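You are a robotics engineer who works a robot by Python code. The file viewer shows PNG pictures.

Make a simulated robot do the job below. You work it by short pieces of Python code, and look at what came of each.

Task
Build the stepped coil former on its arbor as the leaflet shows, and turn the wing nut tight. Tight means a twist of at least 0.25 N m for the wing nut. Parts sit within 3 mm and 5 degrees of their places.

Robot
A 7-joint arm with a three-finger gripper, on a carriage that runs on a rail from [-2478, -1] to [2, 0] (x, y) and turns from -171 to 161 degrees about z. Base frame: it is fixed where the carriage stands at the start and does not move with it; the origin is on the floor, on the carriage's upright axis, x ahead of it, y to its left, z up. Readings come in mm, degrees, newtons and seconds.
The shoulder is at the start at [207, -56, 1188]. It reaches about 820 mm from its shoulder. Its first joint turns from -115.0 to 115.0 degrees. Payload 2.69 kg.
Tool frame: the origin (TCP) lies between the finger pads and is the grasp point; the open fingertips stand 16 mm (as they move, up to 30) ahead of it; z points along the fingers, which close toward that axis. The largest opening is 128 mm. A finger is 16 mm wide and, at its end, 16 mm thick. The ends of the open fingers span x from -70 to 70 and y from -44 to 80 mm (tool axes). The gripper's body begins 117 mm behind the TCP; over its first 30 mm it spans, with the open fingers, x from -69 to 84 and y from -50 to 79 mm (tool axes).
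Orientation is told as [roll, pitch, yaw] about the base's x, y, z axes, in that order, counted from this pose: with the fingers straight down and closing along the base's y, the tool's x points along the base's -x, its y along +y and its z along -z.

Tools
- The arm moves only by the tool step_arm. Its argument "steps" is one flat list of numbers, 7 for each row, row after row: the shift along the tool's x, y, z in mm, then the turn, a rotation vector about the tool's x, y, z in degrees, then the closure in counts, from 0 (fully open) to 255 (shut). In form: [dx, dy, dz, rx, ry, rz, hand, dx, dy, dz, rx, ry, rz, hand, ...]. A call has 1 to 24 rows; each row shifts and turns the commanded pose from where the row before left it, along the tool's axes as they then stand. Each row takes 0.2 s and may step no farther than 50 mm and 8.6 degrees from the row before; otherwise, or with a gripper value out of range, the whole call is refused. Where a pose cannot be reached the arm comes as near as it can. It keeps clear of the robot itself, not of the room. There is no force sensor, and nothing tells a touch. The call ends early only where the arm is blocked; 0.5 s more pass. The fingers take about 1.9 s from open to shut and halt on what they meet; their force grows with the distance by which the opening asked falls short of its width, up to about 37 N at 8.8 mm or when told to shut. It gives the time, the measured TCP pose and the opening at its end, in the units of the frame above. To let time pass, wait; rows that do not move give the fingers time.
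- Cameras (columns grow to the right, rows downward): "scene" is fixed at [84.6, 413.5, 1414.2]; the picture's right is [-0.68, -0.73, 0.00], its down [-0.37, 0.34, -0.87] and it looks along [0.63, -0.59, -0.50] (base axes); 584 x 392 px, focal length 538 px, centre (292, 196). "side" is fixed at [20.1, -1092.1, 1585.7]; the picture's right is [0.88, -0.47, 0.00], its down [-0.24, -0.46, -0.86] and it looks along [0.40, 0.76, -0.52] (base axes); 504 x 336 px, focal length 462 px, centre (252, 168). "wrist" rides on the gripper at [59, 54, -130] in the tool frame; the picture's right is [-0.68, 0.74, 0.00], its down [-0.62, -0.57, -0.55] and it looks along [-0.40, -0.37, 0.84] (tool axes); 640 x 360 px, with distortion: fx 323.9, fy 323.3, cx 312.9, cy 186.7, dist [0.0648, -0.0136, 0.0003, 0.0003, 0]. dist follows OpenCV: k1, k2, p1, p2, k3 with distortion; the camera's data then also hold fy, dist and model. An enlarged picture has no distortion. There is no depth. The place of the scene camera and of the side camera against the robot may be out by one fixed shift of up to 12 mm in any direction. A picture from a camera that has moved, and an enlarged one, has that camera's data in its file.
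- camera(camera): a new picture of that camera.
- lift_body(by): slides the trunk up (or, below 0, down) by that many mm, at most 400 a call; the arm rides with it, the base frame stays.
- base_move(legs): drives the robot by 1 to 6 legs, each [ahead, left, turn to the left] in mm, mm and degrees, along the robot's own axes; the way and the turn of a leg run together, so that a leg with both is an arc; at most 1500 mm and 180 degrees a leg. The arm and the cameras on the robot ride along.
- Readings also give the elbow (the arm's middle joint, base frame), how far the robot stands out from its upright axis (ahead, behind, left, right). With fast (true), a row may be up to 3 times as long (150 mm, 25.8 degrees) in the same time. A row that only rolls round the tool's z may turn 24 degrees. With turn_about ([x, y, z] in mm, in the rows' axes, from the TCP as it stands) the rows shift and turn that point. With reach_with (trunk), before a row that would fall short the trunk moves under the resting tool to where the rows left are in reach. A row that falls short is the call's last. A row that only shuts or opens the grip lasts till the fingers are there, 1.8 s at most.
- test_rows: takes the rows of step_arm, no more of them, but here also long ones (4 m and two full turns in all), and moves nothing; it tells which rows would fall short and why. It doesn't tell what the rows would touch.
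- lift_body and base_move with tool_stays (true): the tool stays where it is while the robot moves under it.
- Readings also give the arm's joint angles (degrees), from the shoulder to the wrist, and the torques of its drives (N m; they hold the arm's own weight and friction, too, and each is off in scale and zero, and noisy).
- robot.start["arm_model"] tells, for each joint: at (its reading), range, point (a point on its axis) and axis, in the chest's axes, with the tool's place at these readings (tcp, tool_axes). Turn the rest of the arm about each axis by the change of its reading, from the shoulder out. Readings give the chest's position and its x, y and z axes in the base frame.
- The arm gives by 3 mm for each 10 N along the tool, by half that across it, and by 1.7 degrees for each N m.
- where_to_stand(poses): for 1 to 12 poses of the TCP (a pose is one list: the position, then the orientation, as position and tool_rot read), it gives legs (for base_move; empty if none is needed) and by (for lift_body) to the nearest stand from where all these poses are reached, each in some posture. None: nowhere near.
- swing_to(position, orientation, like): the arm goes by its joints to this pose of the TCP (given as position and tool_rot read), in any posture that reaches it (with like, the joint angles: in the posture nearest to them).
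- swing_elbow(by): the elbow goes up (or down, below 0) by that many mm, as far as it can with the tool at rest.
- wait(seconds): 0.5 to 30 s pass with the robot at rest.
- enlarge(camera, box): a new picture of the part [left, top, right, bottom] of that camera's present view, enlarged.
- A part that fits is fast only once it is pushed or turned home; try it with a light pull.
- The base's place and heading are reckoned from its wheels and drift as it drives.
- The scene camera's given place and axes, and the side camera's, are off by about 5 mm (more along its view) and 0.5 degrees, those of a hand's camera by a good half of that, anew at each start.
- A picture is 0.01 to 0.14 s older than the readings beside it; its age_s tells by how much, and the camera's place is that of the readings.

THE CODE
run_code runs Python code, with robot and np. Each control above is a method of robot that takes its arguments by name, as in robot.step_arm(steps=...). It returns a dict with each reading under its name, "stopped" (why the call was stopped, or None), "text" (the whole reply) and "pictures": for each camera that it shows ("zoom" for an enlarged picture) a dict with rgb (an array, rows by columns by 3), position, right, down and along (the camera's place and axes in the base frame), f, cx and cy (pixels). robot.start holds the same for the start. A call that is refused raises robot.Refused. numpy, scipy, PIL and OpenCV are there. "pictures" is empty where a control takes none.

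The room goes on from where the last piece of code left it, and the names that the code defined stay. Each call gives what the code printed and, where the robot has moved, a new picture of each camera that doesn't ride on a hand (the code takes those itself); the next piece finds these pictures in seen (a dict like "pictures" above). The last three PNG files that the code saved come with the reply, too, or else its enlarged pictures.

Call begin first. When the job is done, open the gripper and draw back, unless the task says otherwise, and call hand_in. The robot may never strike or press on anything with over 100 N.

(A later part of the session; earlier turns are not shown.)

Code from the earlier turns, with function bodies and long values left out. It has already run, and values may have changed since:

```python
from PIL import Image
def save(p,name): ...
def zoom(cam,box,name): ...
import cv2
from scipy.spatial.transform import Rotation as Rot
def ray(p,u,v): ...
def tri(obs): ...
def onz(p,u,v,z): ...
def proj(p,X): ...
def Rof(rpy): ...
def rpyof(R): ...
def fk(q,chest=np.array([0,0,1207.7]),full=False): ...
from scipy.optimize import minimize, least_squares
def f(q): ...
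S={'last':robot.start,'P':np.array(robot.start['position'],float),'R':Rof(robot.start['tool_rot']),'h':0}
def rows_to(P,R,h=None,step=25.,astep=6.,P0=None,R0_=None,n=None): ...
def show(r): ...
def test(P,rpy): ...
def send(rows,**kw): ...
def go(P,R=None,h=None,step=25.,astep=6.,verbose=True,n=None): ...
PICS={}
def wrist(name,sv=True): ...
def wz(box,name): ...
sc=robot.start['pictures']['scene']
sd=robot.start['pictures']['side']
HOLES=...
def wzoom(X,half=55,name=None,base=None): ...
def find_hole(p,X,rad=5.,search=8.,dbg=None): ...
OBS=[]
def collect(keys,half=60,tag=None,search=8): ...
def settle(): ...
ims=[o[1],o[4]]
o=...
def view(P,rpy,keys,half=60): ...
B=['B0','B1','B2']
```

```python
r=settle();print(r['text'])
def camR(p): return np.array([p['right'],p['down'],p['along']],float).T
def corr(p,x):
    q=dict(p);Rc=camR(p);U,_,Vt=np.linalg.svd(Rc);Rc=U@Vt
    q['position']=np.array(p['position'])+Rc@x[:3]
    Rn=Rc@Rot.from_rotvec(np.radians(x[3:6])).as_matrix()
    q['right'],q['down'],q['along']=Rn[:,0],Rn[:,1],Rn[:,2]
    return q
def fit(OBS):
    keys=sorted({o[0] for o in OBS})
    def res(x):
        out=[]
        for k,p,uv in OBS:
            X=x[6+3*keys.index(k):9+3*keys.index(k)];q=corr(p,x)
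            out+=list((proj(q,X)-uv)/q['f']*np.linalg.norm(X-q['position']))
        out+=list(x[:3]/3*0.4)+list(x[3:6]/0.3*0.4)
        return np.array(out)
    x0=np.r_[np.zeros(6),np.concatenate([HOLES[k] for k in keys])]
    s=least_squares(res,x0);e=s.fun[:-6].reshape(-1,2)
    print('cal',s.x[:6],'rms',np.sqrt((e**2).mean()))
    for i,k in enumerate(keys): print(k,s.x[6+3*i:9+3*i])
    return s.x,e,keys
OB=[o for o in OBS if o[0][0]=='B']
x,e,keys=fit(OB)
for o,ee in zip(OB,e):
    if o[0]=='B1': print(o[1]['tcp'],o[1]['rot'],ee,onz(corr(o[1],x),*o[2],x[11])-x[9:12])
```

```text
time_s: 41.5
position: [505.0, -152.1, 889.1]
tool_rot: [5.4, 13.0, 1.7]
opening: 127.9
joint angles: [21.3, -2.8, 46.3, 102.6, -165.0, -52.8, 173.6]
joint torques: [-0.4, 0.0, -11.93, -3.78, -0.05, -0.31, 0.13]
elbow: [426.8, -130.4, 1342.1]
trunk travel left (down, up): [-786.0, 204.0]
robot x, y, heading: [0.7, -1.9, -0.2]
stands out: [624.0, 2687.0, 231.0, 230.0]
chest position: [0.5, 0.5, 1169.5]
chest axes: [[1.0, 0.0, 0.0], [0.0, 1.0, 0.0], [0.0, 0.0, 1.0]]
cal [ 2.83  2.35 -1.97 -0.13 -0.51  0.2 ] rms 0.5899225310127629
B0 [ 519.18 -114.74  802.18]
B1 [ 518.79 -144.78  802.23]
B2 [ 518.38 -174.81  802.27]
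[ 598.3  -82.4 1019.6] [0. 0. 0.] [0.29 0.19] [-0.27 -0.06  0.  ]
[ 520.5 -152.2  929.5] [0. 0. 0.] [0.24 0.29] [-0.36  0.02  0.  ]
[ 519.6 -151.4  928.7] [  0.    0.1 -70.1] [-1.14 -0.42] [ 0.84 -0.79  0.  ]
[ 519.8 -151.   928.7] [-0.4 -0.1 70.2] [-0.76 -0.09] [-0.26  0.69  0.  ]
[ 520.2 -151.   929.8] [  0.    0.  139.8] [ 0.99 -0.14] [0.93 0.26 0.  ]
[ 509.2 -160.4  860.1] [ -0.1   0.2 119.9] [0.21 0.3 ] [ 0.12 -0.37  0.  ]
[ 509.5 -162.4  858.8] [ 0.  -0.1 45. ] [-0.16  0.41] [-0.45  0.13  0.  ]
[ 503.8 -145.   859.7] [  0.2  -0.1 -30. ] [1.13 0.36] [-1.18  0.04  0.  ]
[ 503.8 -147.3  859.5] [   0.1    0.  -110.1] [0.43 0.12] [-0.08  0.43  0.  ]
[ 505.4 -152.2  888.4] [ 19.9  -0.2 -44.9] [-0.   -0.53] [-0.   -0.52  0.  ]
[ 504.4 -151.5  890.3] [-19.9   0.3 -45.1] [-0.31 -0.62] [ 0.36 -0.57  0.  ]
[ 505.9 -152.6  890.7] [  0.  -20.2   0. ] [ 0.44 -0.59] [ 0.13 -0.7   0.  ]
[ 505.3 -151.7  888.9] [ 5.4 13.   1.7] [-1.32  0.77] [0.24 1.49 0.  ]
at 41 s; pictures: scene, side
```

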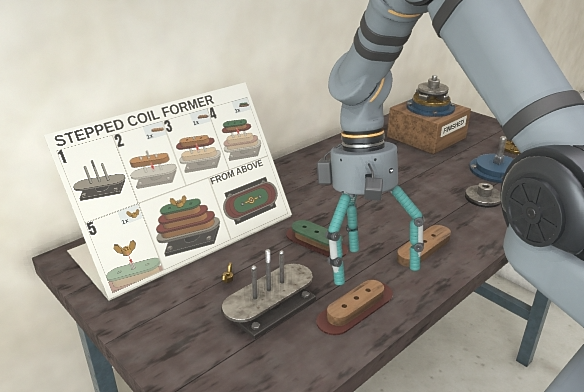

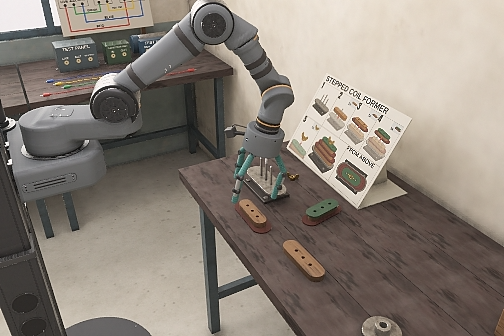

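```python
CAL=x[:6].copy()
def sync(r=None):
    r=r or settle();S['last']=r;S['P']=np.array(r['position'],float);S['R']=Rof(r['tool_rot']);return r
r=robot.lift_body(by=120);show(r)
r=robot.swing_to(position=[520,-200,1040],orientation=[0,0,30],like=[-10,35,40,100,-12,45,-75]);show(r)
r=robot.lift_body(by=-170,tool_stays=True);show(r)
r=sync();print(r['text'])
```

```text
t 43.5 pos [504.9, -153.4, 1008.6] rot [5.5, 13.0, 1.7] open 127.9 stop None
  q [21.5, -3.1, 46.3, 102.5, -165.0, -52.8, 173.6] tq [-0.61, 0.16, -12.18, -3.47, 0.03, -0.38, 0.13] chest [1.0, 0.3, 1289.2]
t 48.6 pos [520.2, -201.1, 1040.5] rot [0.1, -0.2, 30.1] open 127.9 stop None
  q [-2.7, 37.2, 38.7, 106.9, -10.0, 39.9, -75.1] tq [-0.09, 0.01, -11.36, -4.5, 0.03, 0.09, 0.06] chest [0.1, -0.9, 1290.6]
t 51.7 pos [520.4, -199.1, 1042.1] rot [-0.1, -0.3, 30.0] open 127.9 stop None
  q [1.4, 31.6, 20.1, 92.1, -22.6, 80.0, -85.9] tq [-0.54, -0.01, -9.57, -6.09, -0.1, 0.01, 0.14] chest [0.4, -0.1, 1120.2]
time_s: 52.2
position: [519.4, -200.3, 1040.6]
tool_rot: [0.0, -0.2, 30.1]
opening: 127.9
joint angles: [1.4, 31.6, 20.2, 92.2, -22.6, 79.9, -85.9]
joint torques: [-0.46, -0.05, -9.76, -6.0, -0.07, 0.08, 0.12]
elbow: [328.1, -77.1, 1374.7]
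trunk travel left (down, up): [-736.0, 254.0]
robot x, y, heading: [0.7, -1.9, -0.2]
stands out: [609.0, 2687.0, 231.0, 280.0]
chest position: [0.4, -0.3, 1120.3]
chest axes: [[1.0, 0.0, 0.0], [0.0, 1.0, 0.0], [0.0, 0.0, 1.0]]
at 52 s; pictures: scene, side
```

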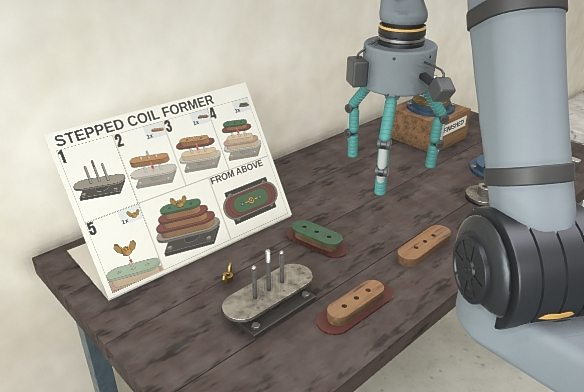

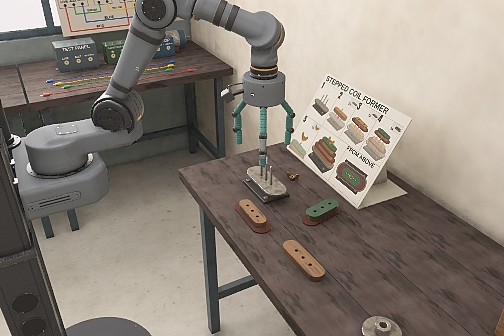

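```python
def grip(h,extra=1):
    r=send([[0,0,0,0,0,0,h]]*(1+extra));S['h']=h;return r
def fz(cam,X,half,name=None):
    base=robot.start['pictures'][cam];u,v=proj(base,X);H,W=base['rgb'].shape[:2];hh=half*H/W
    u=np.clip(u,half,W-half);v=np.clip(v,hh,H-hh)
    p=robot.enlarge(camera=cam,box=[int(u-half),int(v-hh),int(u+half),int(v+hh)])['pictures']['zoom']
    if name: PICS[name]=p;save(p,name+'.png')
    return p
def tile(ims,cols,name):
    ims=[np.asarray(i['rgb'] if isinstance(i,dict) else i).astype('uint8') for i in ims]
    H=max(i.shape[0] for i in ims);W=max(i.shape[1] for i in ims);rows=-(-len(ims)//cols)
    M=np.zeros((H*rows,W*cols,3),'uint8')
    for k,i in enumerate(ims): M[(k//cols)*H:(k//cols)*H+i.shape[0],(k%cols)*W:(k%cols)*W+i.shape[1]]=i
    Image.fromarray(M).save(name)
FG={}
for h in (0,100,150,200,255):
    r=grip(h,2);print(h,r['opening'],r['position'])
    FG[h]=(fz('scene',S['P']+[8,-8,30],100),fz('side',S['P']+[8,-8,30],75),wrist('f',False),np.array(r['position']),r['tool_rot'])
tile([FG[h][0] for h in (0,100,150,200,255)],3,'a.png')
tile([FG[h][1] for h in (0,100,150,200,255)],3,'b.png')
tile([FG[h][2] for h in (100,150,200,255)],2,'c.png')
```

```text
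0 127.9 [519.4, -200.3, 1040.5]
100 78.0 [519.5, -200.4, 1040.3]
150 52.8 [519.5, -200.4, 1040.3]
200 28.0 [519.5, -200.4, 1040.3]
255 2.6 [519.5, -200.4, 1040.3]
at 58 s; pictures: scene, side, a.png, b.png, c.png
```

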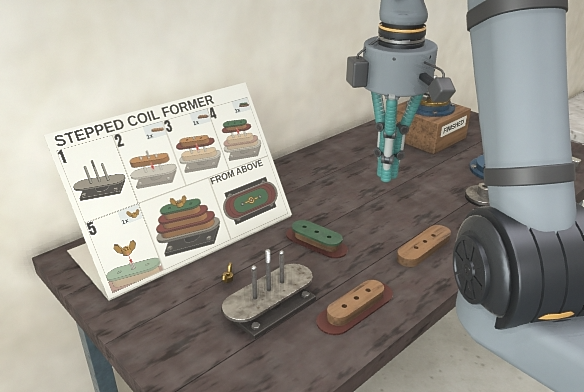

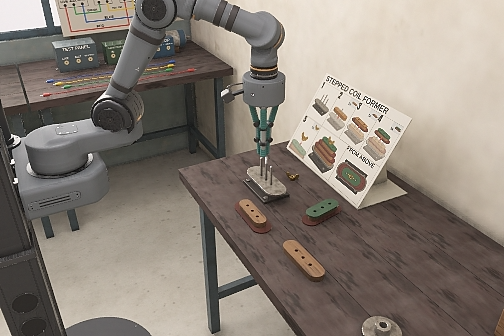

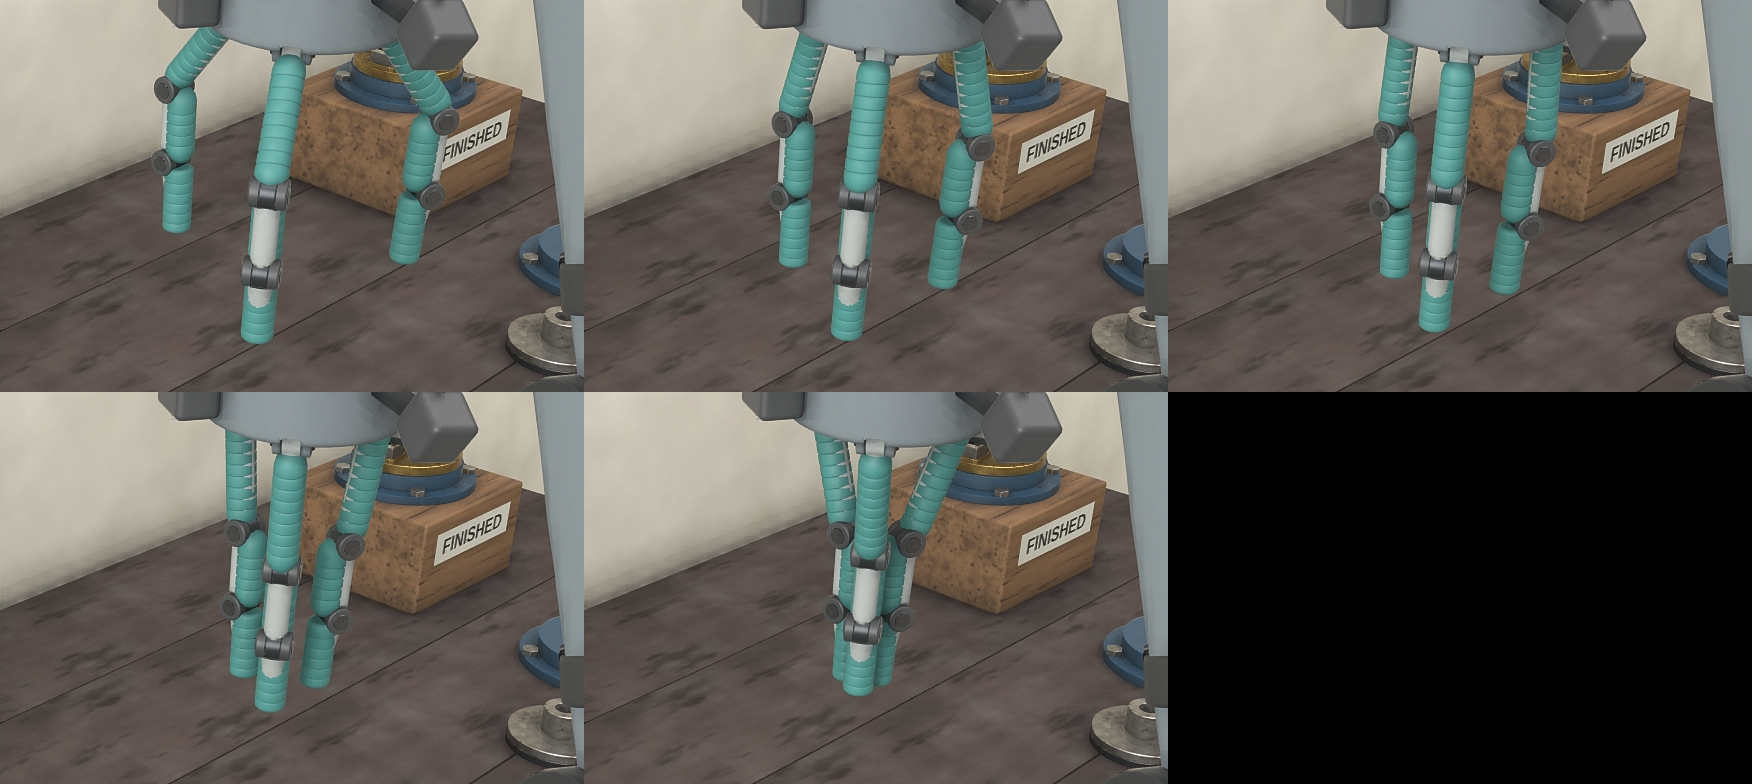

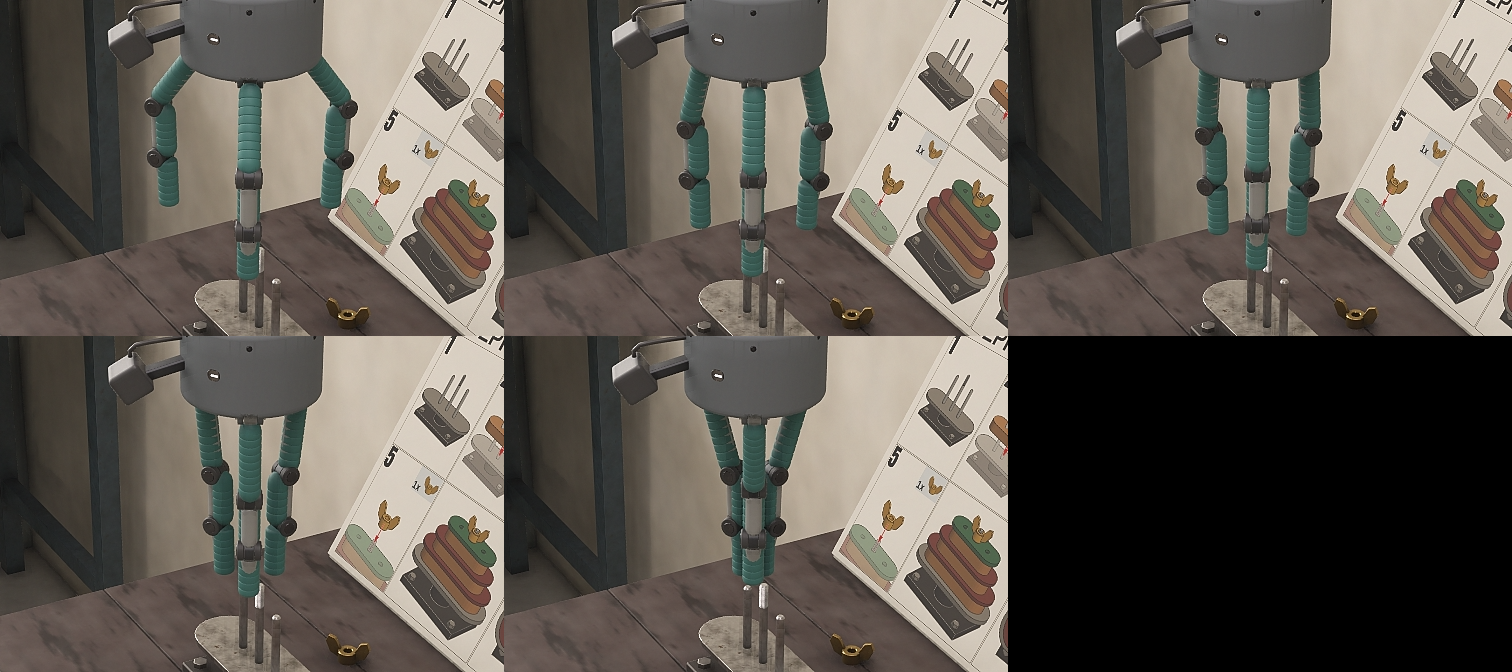

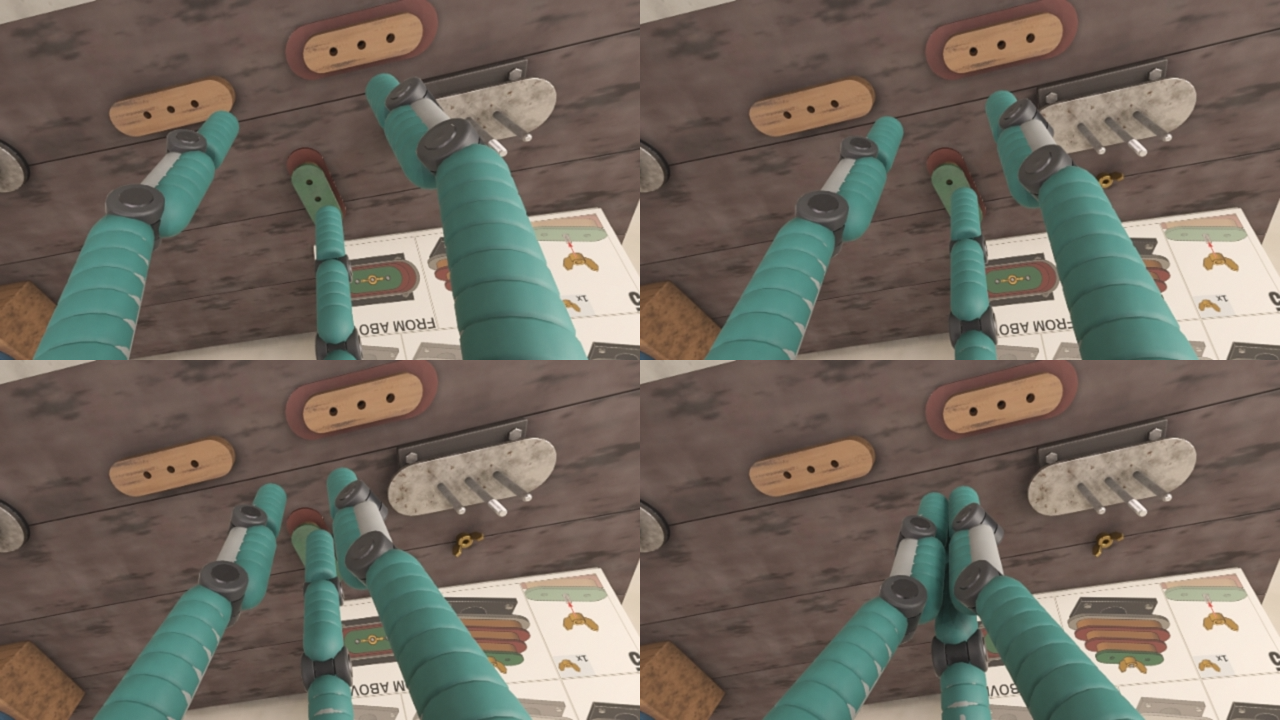

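```python
F=FG[150]
for a,b in [((226,271),(289,230)),((267,326),(210,229)),((336,287),(249,264))]:
    X,e=tri([(F[0],*a),(F[1],*b)]);print(X-F[3],e)
F=FG[0]
for a,b in [((176,227),(330,203)),((257,337),(169,201)),((404,258),(248,274))]:
    X,e=tri([(F[0],*a),(F[1],*b)]);print(X-F[3],e)
grip(0)
def C(p): return corr(p,CAL)
def go(P,R=None,h=None,step=25.,astep=7.,verbose=True,n=None,chk=True):
    R=S['R'] if R is None else (Rof(R) if np.ndim(R)==1 else R)
    P=np.array(P,float)
    rows=rows_to(P,R,h,step,astep,n=n)
    if chk and len(rows)<=24:
        t=robot.test_rows(steps=[float(x) for r in rows for x in r])['text']
        if 'every row is in reach' not in t: raise RuntimeError(t)
    r=send(rows)
    if h is not None:S['h']=h
    ea=np.degrees(Rot.from_matrix(R.T@Rof(r['tool_rot'])).magnitude())
    S['P']=P;S['R']=R
    if verbose: show(r);print('  err',np.array(r['position'])-P,round(ea,2))
    if r['stopped'] or 'short' in r['text']:
        print(r['text']);sync(r);raise RuntimeError('stopped')
    return r
PIN={'P0':np.array([621.,-8,881]),'P1':np.array([621.,-38,898]),'P2':np.array([621.,-68,881])}
go([600,-38,960],[0,0,30]);settle()
b=wrist('pa');p=wzoom([621,-38,870],half=100,name='pa1',base=b)
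p=wzoom([726,-27,790],half=53,name='pa2',base=b)
```

```text
[ 42.89  -5.45 -28.57] [3.34, 3.34]
[ -9.72  24.8  -29.5 ] [2.63, 2.63]
[ -9.15 -35.73 -29.04] [3.06, 3.06]
[ 79.8   -4.54 -14.8 ] [3.62, 3.62]
[-27.99  57.3  -16.04] [2.77, 2.77]
[-28.37 -68.33 -15.51] [2.91, 2.91]
t 62.5 pos [601.4, -37.5, 959.6] rot [0.1, 0.0, 30.0] open 127.8 stop None
  q [-14.7, 26.0, 33.0, 91.4, -17.7, 65.4, -59.1] tq [-0.1, 0.43, -11.99, -5.44, 0.02, 0.03, 0.06] chest [0.1, -0.4, 1120.3]
  err [ 1.4  0.5 -0.4] 0.1
at 63 s; pictures: scene, side, pa.png, pa1.png, pa2.png
```

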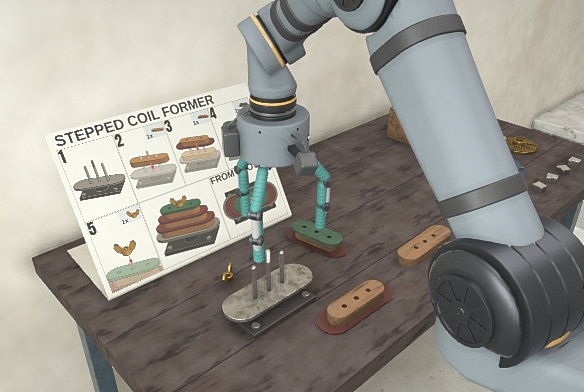

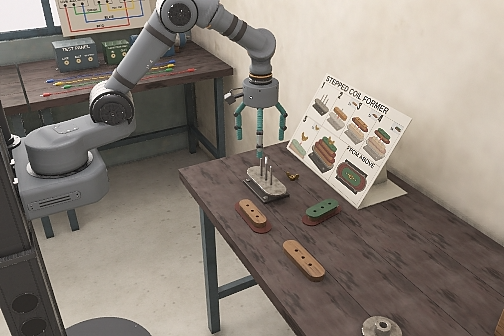

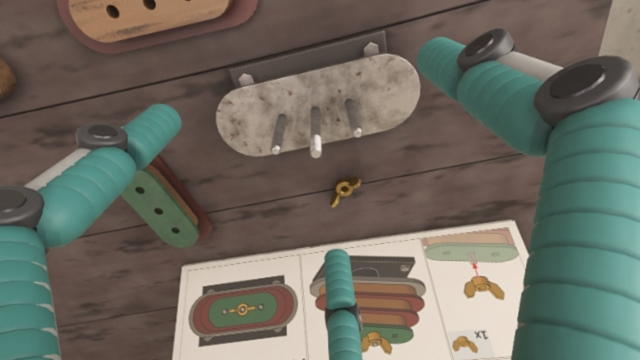

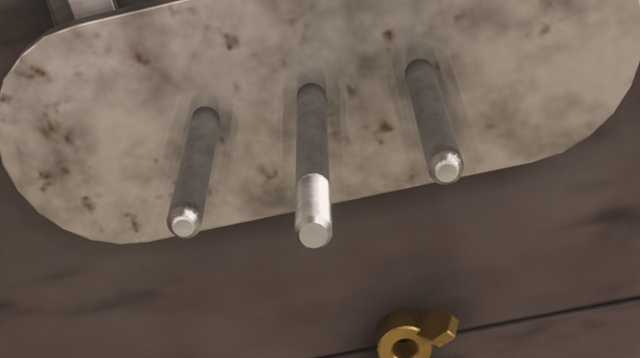

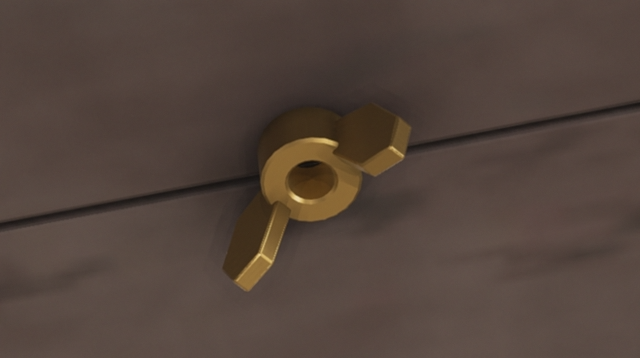

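```python
VP=[]
def pinview():
    b=wrist('tmp',False)
    VP.append((wzoom([621,-38,885],half=80,base=b),wzoom([726,-27,790],half=53,base=b),b))
pinview()
for P,yaw in [([640,-38,950],-40),([640,-30,950],-120),([640,-45,950],100),([570,-38,935],30)]:
    go(P,[0,0,yaw],verbose=False);settle();pinview()
tile([v[0] for v in VP],2,'a.png');tile([v[1] for v in VP],2,'b.png')
```

```text
Traceback (most recent call last):
  File "code17", line 8, in <module>
    go(P,[0,0,yaw],verbose=False);settle();pinview()
    ~~^^^^^^^^^^^^^^^^^^^^^^^^^^^
  File "code16", line 16, in go
    if 'every row is in reach' not in t: raise RuntimeError(t)
                                         ^^^^^^^^^^^^^^^^^^^^^
RuntimeError: would fall short: row 17, 18, 19, 20 (row 17: joint 4, 7 at its end (1 is at the shoulder); short by 1.0 mm and 3.0 degrees; another posture of the arm reaches the last pose; with reach_with the robot looks for a place from which the rows are in reach)
at 69 s; pictures: scene, side, 205_zoom.png, 210_zoom.png, 211_zoom.png
```

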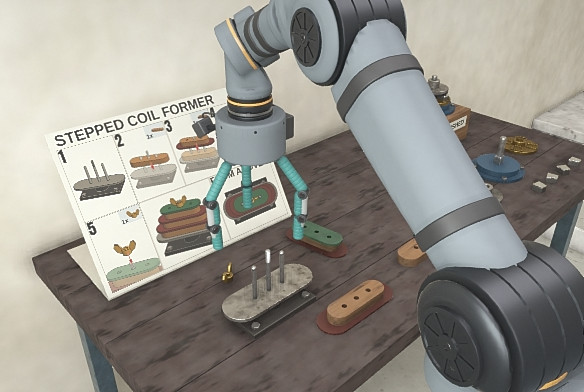

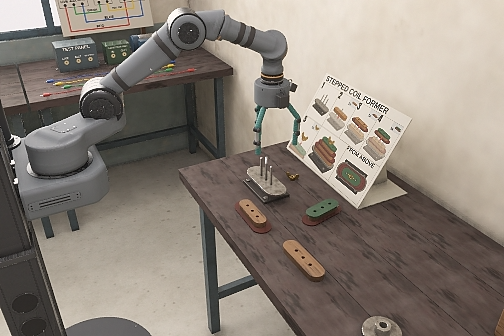

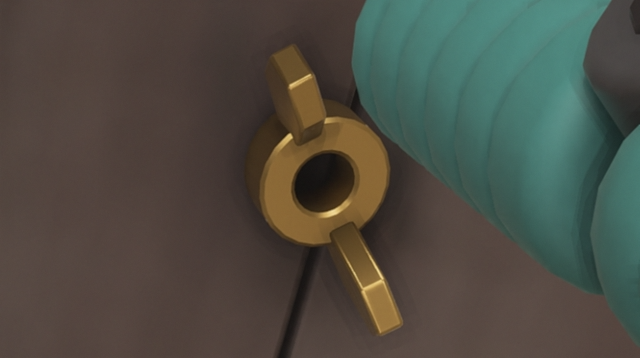

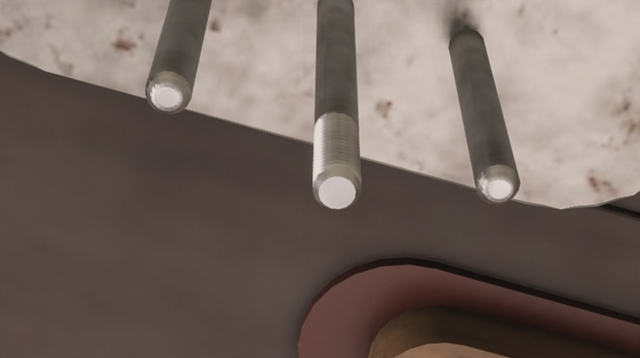

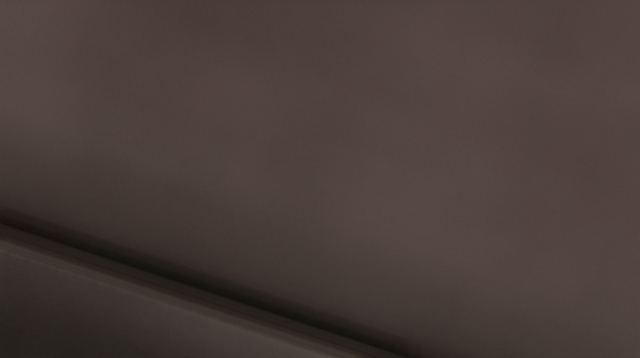

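```python
go([640,-38,950],[0,0,-10],verbose=False)
for P,yaw in [([640,-45,950],100),([570,-38,935],30)]:
    go(P,[0,0,yaw],verbose=False);settle();pinview()
tile([v[0] for v in VP],2,'a.png');tile([v[1] for v in VP],2,'b.png')
```

```text
at 80 s; pictures: scene, side, a.png, b.png
```

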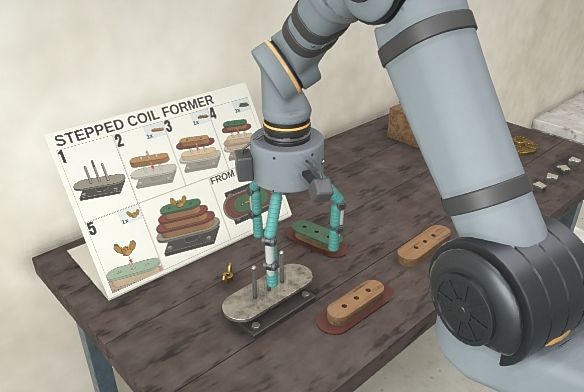

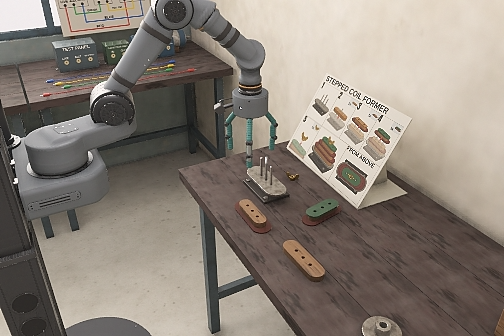

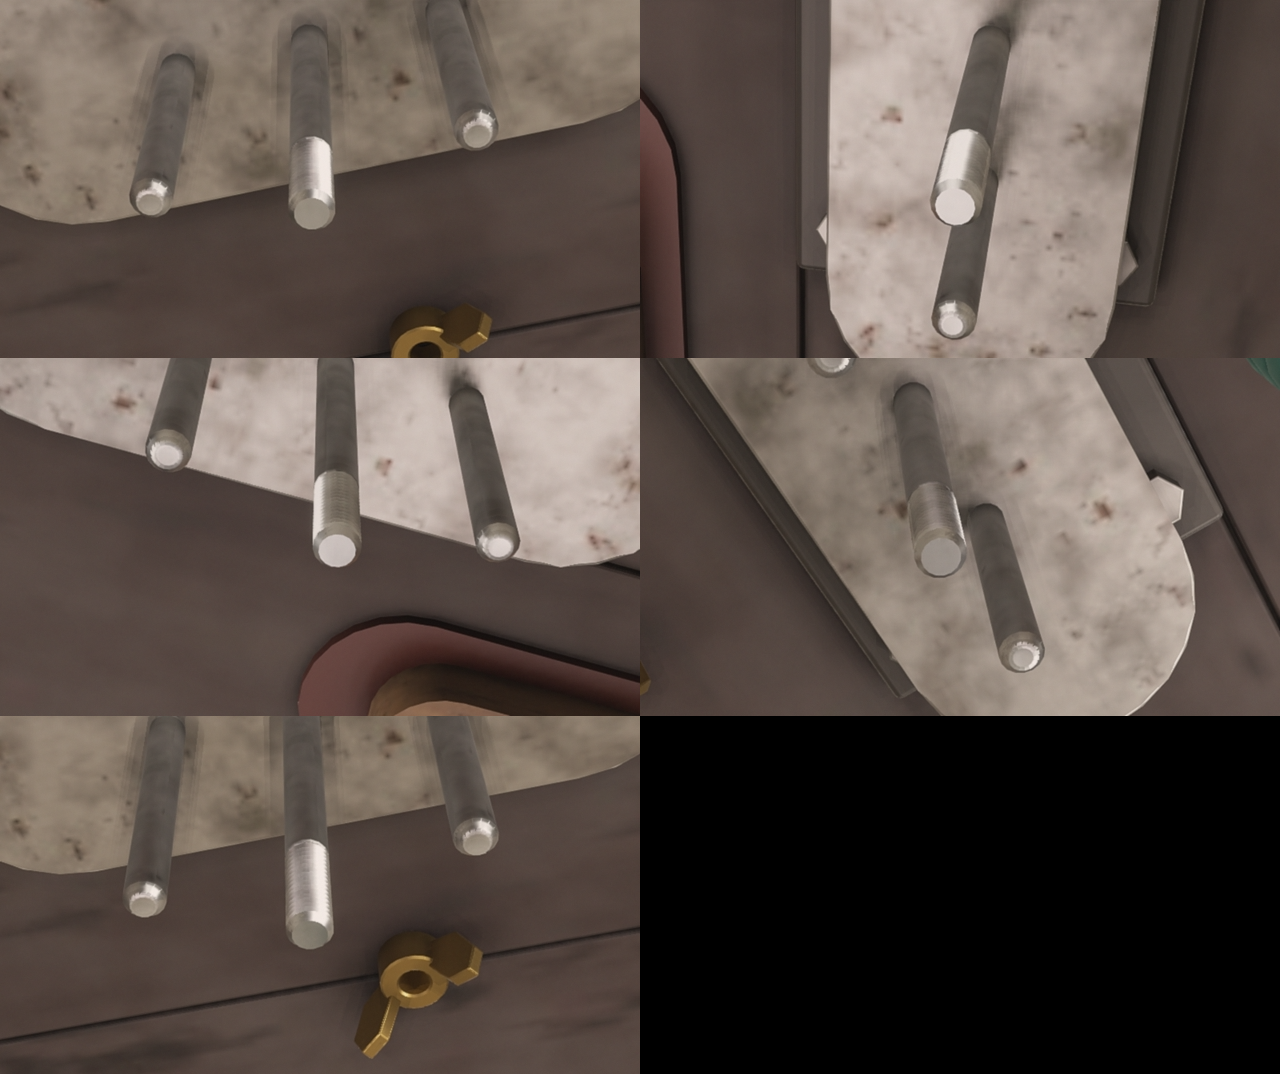

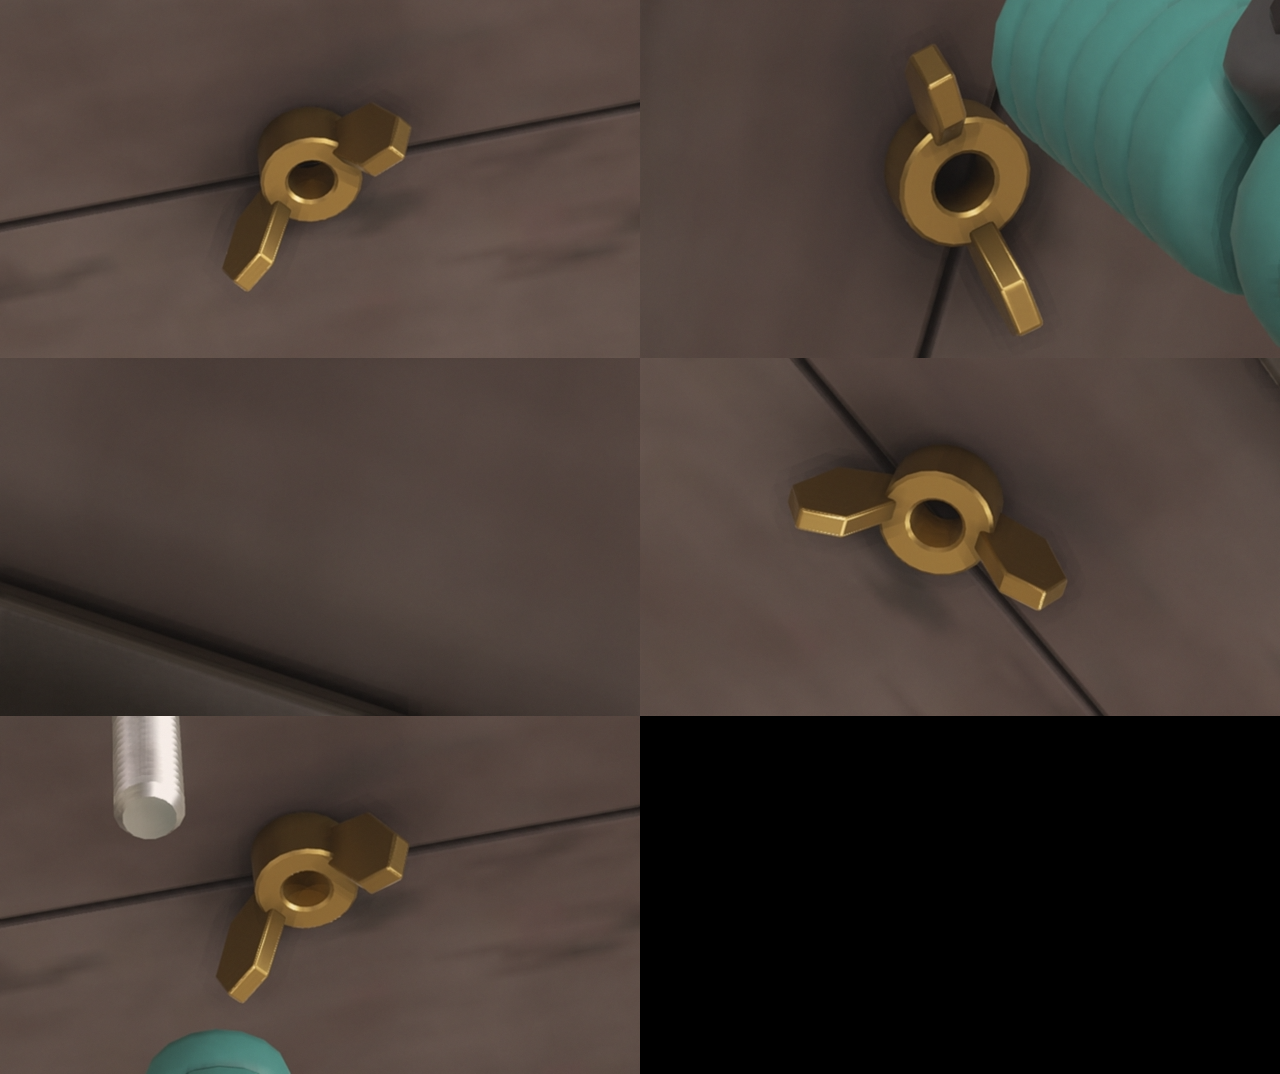

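```python
def strip(p): return {a:b for a,b in p.items() if a!='rgb'}
man=[('P2',0,0,(150,204)),('P1',0,0,(312,213)),('P0',0,0,(478,135)),
('P1',1,0,(955-640,207)),('P2',1,0,(952-640,325)),
('P0',2,0,(166,455-358)),('P1',2,0,(337,551-358)),('P2',2,0,(497,547-358)),
('P1',3,0,(940-640,555-358)),('P0',3,0,(1022-640,658-358)),
('P2',4,0,(144,906-716)),('P1',4,0,(310,934-716)),('P0',4,0,(477,844-716)),
('N',0,1,(311,179)),('N',1,1,(964-640,182)),('N',3,1,(937-640,523-358)),('N',4,1,(306,888-716)),('P1',4,1,(149,817-716))]
for k,i,j,uv in man: OBS.append((k,strip(VP[i][j]),np.array(uv,float)))
HOLES.update(PIN);HOLES['N']=np.array([726.,-27,792])
A=['A0','A1','A2']
view([540,-373,930],[0,0,30],A)
view([540,-373,880],[0,0,-50],A)
view([540,-373,880],[0,0,100],A)
view([540,-373,880],[0,0,30],A)
x,e,keys=fit([o for o in OBS if o[0][0]!='C'])
wrist('wA');p=wzoom(HOLES['A1'],half=170,name='wA1')
```

```text
[540.7, -371.7, 927.1] [-0.3, 0.2, 29.5] [0.7, -1.9, -0.2] [0.8, 0.6, 1119.1]
A0 [ 537.36 -344.2   798.  ] 9.59 10.02
A1 [ 538.1  -373.96  798.  ] 9.5 9.65
A2 [ 538.83 -403.73  798.  ] 9.13 9.91
[539.1, -371.7, 879.3] [-0.3, -0.2, -50.3] [0.7, -1.9, -0.2] [0.0, -0.1, 1121.7]
A0 [ 538.46 -341.7   798.  ] 9.74 9.94
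A1 [ 539.25 -371.22  798.  ] 8.9 9.38
A2 [ 540.03 -400.7   798.  ] 8.15 9.31
[538.8, -372.6, 877.8] [0.1, -0.2, 99.5] [0.7, -1.9, -0.2] [0.0, -0.2, 1121.7]
A0 [ 539.55 -347.22  798.  ] 8.5 9.4
A1 [ 540.32 -376.84  798.  ] 9.11 9.43
A2 [ 541.1  -406.44  798.  ] 9.66 10.18
[538.2, -372.7, 877.7] [-0.1, 0.3, 29.6] [0.7, -1.9, -0.2] [-0.5, -0.3, 1119.5]
A0 [ 536.83 -345.3   798.  ] 9.17 9.74
A1 [ 537.54 -375.    798.  ] 9.0 9.4
A2 [ 538.24 -404.67  798.  ] 8.72 9.66
cal [ 2.18  1.81 -3.28 -0.27 -0.35  0.26] rms 0.5300464047167169
A0 [ 539.9  -343.75  797.11]
A1 [ 540.49 -374.1   797.04]
A2 [ 541.05 -404.45  797.05]
B0 [ 519.23 -114.41  801.53]
B1 [ 518.85 -144.69  801.53]
B2 [ 518.46 -174.95  801.55]
N [728.25 -29.74 790.82]
P0 [623.5   -9.58 880.49]
P1 [623.06 -39.85 897.31]
P2 [622.98 -70.04 880.37]
at 94 s; pictures: scene, side, wA.png, wA1.png
```

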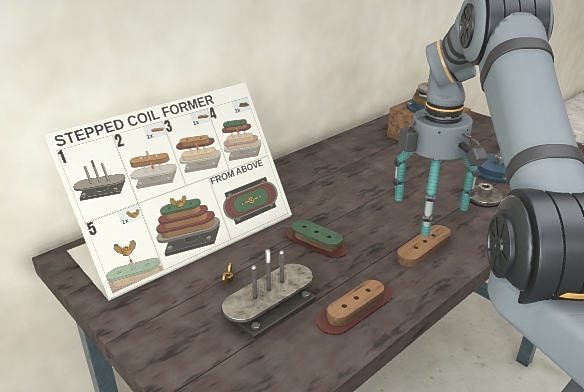

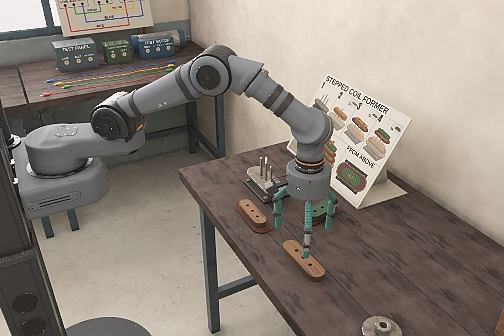

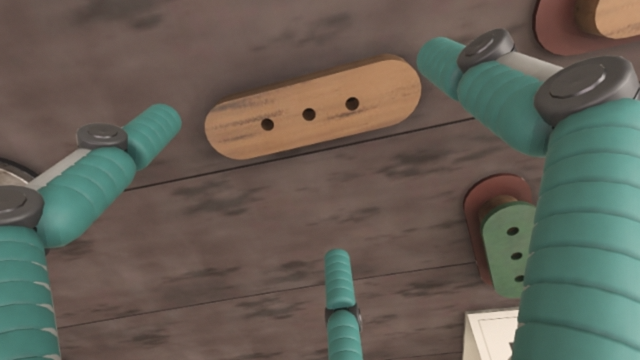

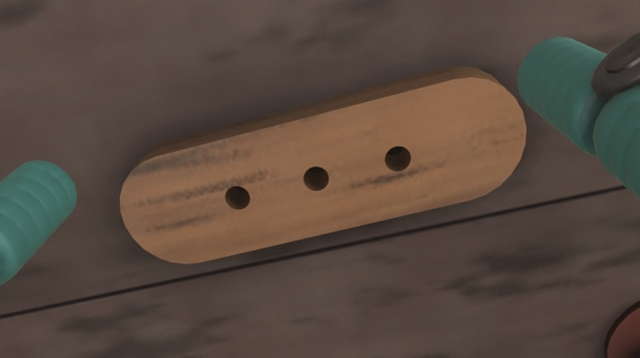

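```python
CAL=x[:6].copy()
for i,k in enumerate(keys): HOLES[k]=x[6+3*i:9+3*i].copy()
def ortho(p,c,z,half=(90,50),s=4,grid=10,ang=0):
    # picture right = base -y, picture up = base +x (ang=0)
    W=int(2*half[0]*s);H=int(2*half[1]*s);a=np.radians(ang)
    ex=np.array([np.sin(a),-np.cos(a),0]);ey=np.array([-np.cos(a),-np.sin(a),0])
    c=np.array([c[0],c[1],z]);src=np.float32([proj(p,c+ex*i*half[0]+ey*j*half[1]) for i,j in((-1,-1),(1,-1),(1,1),(-1,1))])
    M=cv2.getPerspectiveTransform(src,np.float32([[0,0],[W,0],[W,H],[0,H]]))
    im=cv2.warpPerspective(np.asarray(p['rgb']).astype('uint8'),M,(W,H),flags=cv2.INTER_CUBIC)
    if grid:
        o=im.copy()
        for i in range(-20,21):
            cv2.line(o,(int(W/2+i*grid*s),0),(int(W/2+i*grid*s),H),(0,255,255) if i else (255,0,0),1);cv2.line(o,(0,int(H/2+i*grid*s)),(W,int(H/2+i*grid*s)),(0,255,255) if i else (255,0,0),1)
        im=cv2.addWeighted(o,0.35,im,0.65,0)
    return im
# groove line on the table near the nut
gro=[(0,(10,222)),(0,(630,106)),(1,(923-640,355)),(1,(948-640,255)),(3,(800-640,362-358)),(3,(1098-640,712-358)),(4,(10,919-716)),(4,(630,810-716))]
def rs(v): return [ (lambda X:X[0]-v[0]-v[1]*X[1])(onz(C(VP[i][1]),*uv,v[2])) for i,uv in gro]
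s=least_squares(rs,[720,0,780]);print('groove',s.x,s.fun)
tile([ortho(C(PICS['wA1']),HOLES['A1'],797,ang=1.1),ortho(C(PICS['w2b']),HOLES['B1'],801.5,ang=-0.7),ortho(C(PICS['w2c']),[700,-229],807,ang=100.4-180),ortho(C(PICS['pa2']),HOLES['N'],790.8,half=(30,16.7),s=12,grid=5)],2,'a.png')
fz('scene',HOLES['A1']+[8,-7,-8],50,'sA');fz('scene',HOLES['N']+[8,-7,0],48,'sN');
```

```text
groove [733.83   0.   778.25] [ 0.75  0.58 -0.65 -1.28  1.39  0.63 -0.58 -0.83]
at 94 s; pictures: a.png, sA.png, sN.png
```

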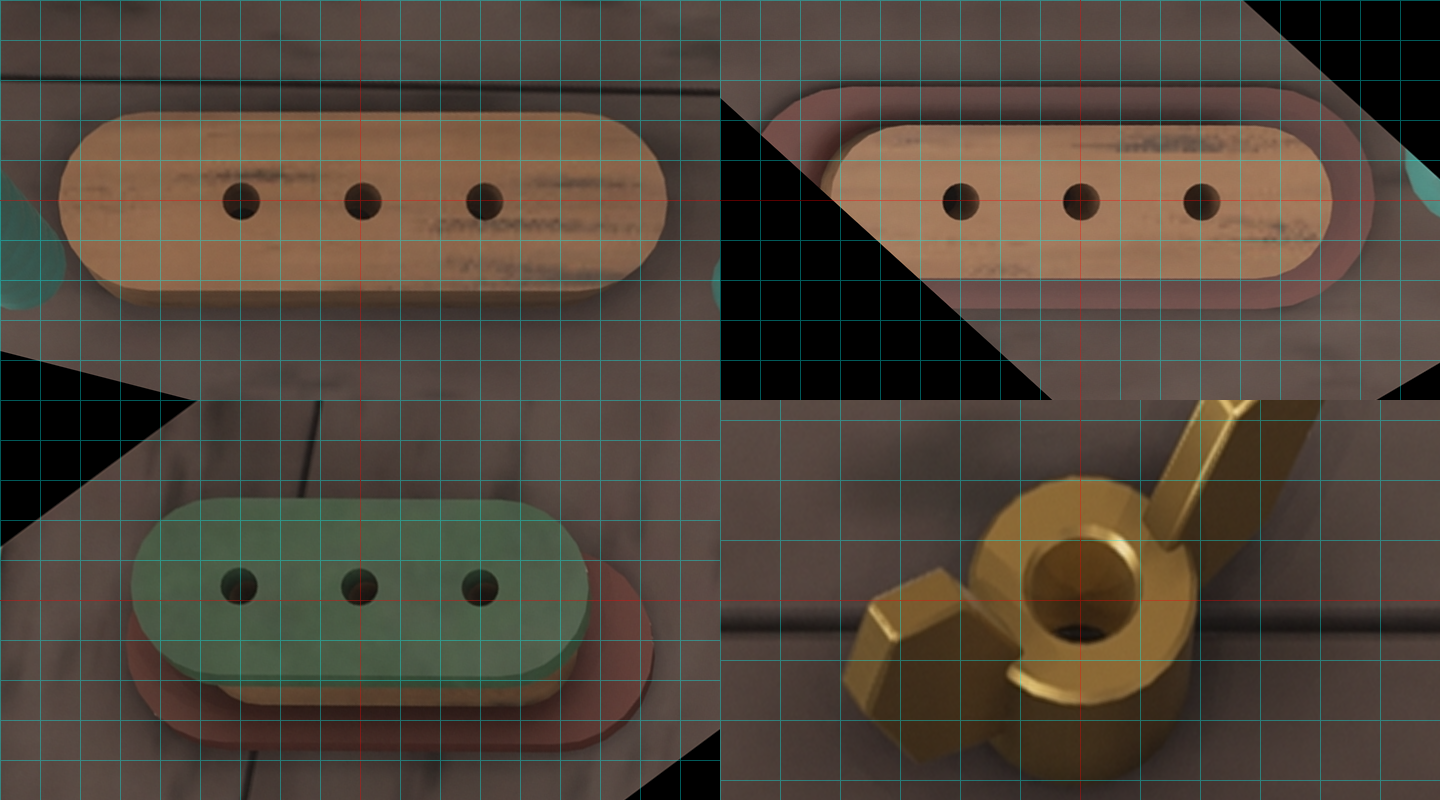

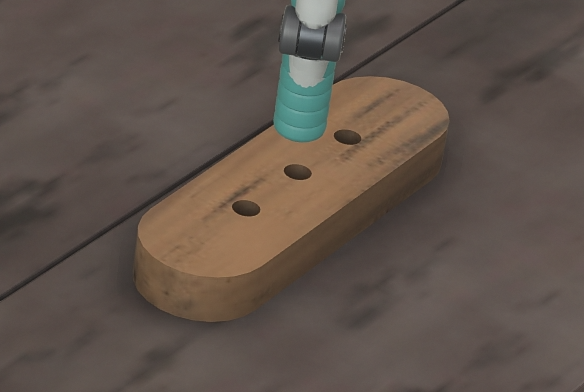

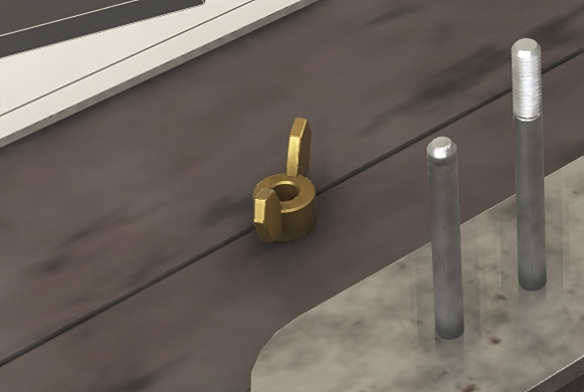

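```python
def fine(tol=0.6,atol=0.25,it=3,axes=(1,1,1),verbose=True):
    for i in range(it+1):
        r=settle();e=(np.array(r['position'])-S['P'])*np.array(axes)
        rv=np.degrees(Rot.from_matrix(Rof(r['tool_rot']).T@S['R']).as_rotvec())
        if i==it or (np.abs(e).max()<tol and np.abs(rv).max()<atol+0.15): break
        if np.linalg.norm(e)>8: raise RuntimeError('large error %s'%e)
        rv=np.where(np.abs(rv)>atol,rv*0.7,0)
        send([list(-S['R'].T@e*0.8)+list(rv)+[S['h']]])
    if verbose: print('fine',r['position'],r['tool_rot'],'err',np.array(r['position'])-S['P'],i)
    return r
def u(a): return np.array([np.cos(np.radians(a)),np.sin(np.radians(a)),0])
PA=HOLES['A1']-10.1*u(1.1);PA[2]=813
go([PA[0],PA[1],850],[0,0,31.1],h=70);grip(70);fine()
go(PA,step=10);fine()
wrist('w');fz('scene',HOLES['A1']+[8,-7,0],55,'s1');fz('side',HOLES['A1']+[8,-7,0],55,'s2');
```

```text
t 94.7 pos [530.2, -374.1, 849.7] rot [0.0, 0.4, 30.6] open 93.0 stop None
  q [17.7, 27.6, 55.8, 74.0, -16.1, 58.8, -91.4] tq [-0.96, 0.31, -14.75, -5.2, -0.08, 0.04, 0.14] chest [-0.6, -0.3, 1119.5]
  err [-0.19  0.19 -0.3 ] 0.64
fine [530.0, -374.3, 849.9] [0.2, -0.1, 31.0] err [-0.39 -0.01 -0.1 ] 1
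t 97.7 pos [531.8, -374.6, 812.6] rot [0.2, -0.1, 31.0] open 93.0 stop None
  q [17.8, 27.8, 60.7, 73.5, -13.9, 53.6, -90.9] tq [-0.82, 0.21, -15.16, -5.25, -0.02, 0.05, 0.15] chest [-0.5, -0.3, 1119.5]
  err [ 1.41 -0.31 -0.4 ] 0.24
fine [529.6, -374.2, 813.3] [0.2, -0.1, 31.0] err [-0.79  0.09  0.3 ] 3
at 101 s; pictures: scene, side, w.png, s1.png, s2.png
```

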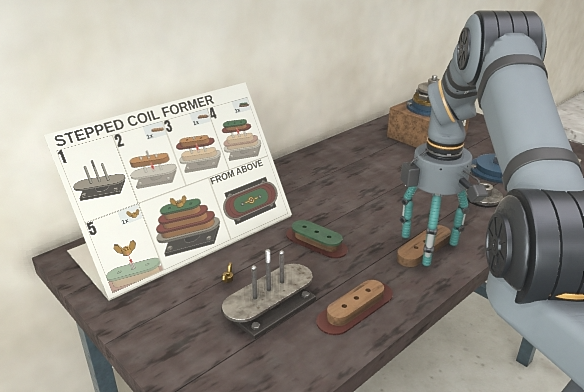

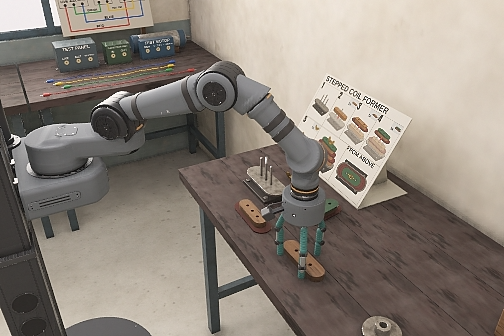

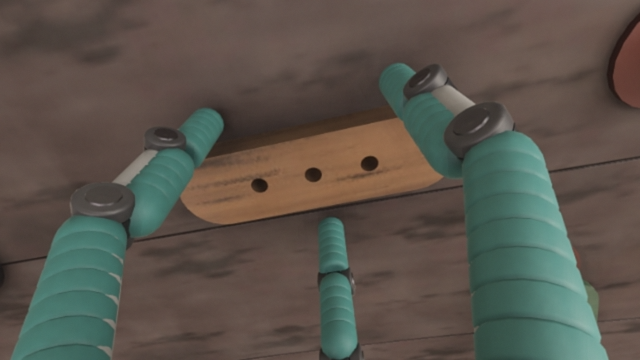

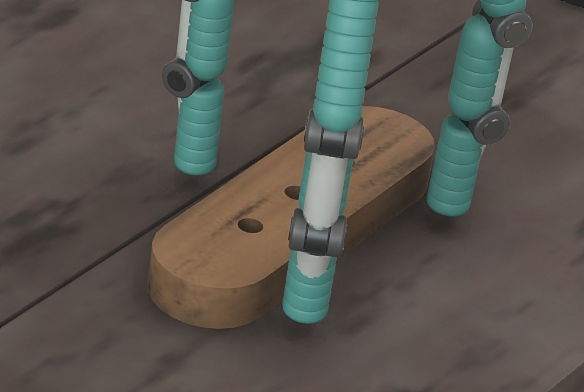

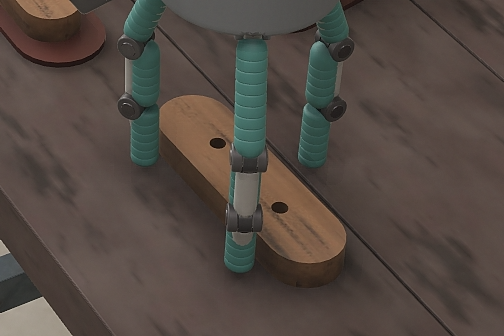

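```python
go(PA-[0,0,1.0],verbose=False)
send([[0,0,0,0,0,0,h] for h in (90,105,115,122,130,140,160)]);r=grip(255,2);show(r)
def toolframe(p):
    # tool pose implied by the picture's own camera data
    return p
NOM=None
def tool_from_cam(p):
    Rc=camR(p);U,_,Vt=np.linalg.svd(Rc);Rc=U@Vt
    Rt=Rc@RTC.T;return np.array(p['position'])-Rt@PTC,Rt
# nominal camera in tool frame, averaged from the pictures taken so far
Rs=[];Ps=[]
for k,p,uv in OBS:
    Rt=Rof(p['rot']);Rs.append(Rt.T@camR(p));Ps.append(Rt.T@(p['position']-p['tcp']))
U,_,Vt=np.linalg.svd(np.mean(Rs,0));RTC=U@Vt;PTC=np.mean(Ps,0);print(PTC,np.std(Ps,0))
def held(Xs,ztool=None,search=6,name='h.png'):
    # Xs: guesses in tool frame; returns hole centres in tool frame on the plane z=ztool
    base=wrist('tmp',False);out=[];ims=[]
    for Xt in Xs:
        Pt,Rt=tool_from_cam(base);X=Pt+Rt@Xt
        p=C(wzoom(X,half=60,base=C(base)));d=np.array(p['rgb']).astype('uint8').copy()
        f=find_hole(p,X,dbg=d,search=search);ims.append(d)
        if f is None: out.append(np.full(3,np.nan));continue
        o,dd=ray(p,*f[0]);o=Rt.T@(o-Pt);dd=Rt.T@dd
        out.append(o+dd*((Xt[2] if ztool is None else ztool)-o[2])/dd[2])
    tile(ims+[base],2,name)
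    out=np.array(out);print(out,'pitch',np.linalg.norm(out[0]-out[1]),np.linalg.norm(out[2]-out[1]))
    return out
r=settle();Pt,Rt=np.array(r['position']),Rof(r['tool_rot'])
G=[Rt.T@(HOLES[k]-Pt) for k in A];print(G)
H0=held(G)
go(S['P']+[0,0,40],step=10);settle()
H1=held(G)
```

```text
t 105.1 pos [530.4, -374.5, 813.1] rot [0.2, -0.1, 31.0] open 62.8 stop None
  q [17.8, 27.8, 60.6, 73.7, -13.8, 53.5, -91.1] tq [-0.25, -0.04, -14.85, -5.27, -0.13, 0.2, 0.03] chest [-0.6, -0.3, 1119.5]
[  59.38   54.98 -129.92] [0.84 1.05 0.7 ]
[array([-23.95,  21.41,  16.1 ]), array([-8.82, -4.91, 16.05]), array([  6.33, -31.22,  15.93])]
[[-23.97  19.66  16.1 ]
 [ -8.92  -6.4   16.05]
 [  6.45 -32.96  15.93]] pitch 30.088529656183013 30.69235256285943
t 106.8 pos [530.1, -374.9, 852.5] rot [0.2, -0.2, 31.1] open 62.8 stop None
  q [18.6, 26.9, 55.3, 74.3, -15.5, 59.0, -92.5] tq [0.07, -0.48, -14.57, -5.96, -0.13, 0.16, 0.09] chest [-0.6, -0.3, 1119.5]
  err [-0.29 -0.61  0.5 ] 0.28
[[-23.98  19.62  16.1 ]
 [ -8.92  -6.4   16.05]
 [  6.45 -32.96  15.93]] pitch 30.070505671024566 30.686030066321045
at 107 s; pictures: scene, side, h.png
```

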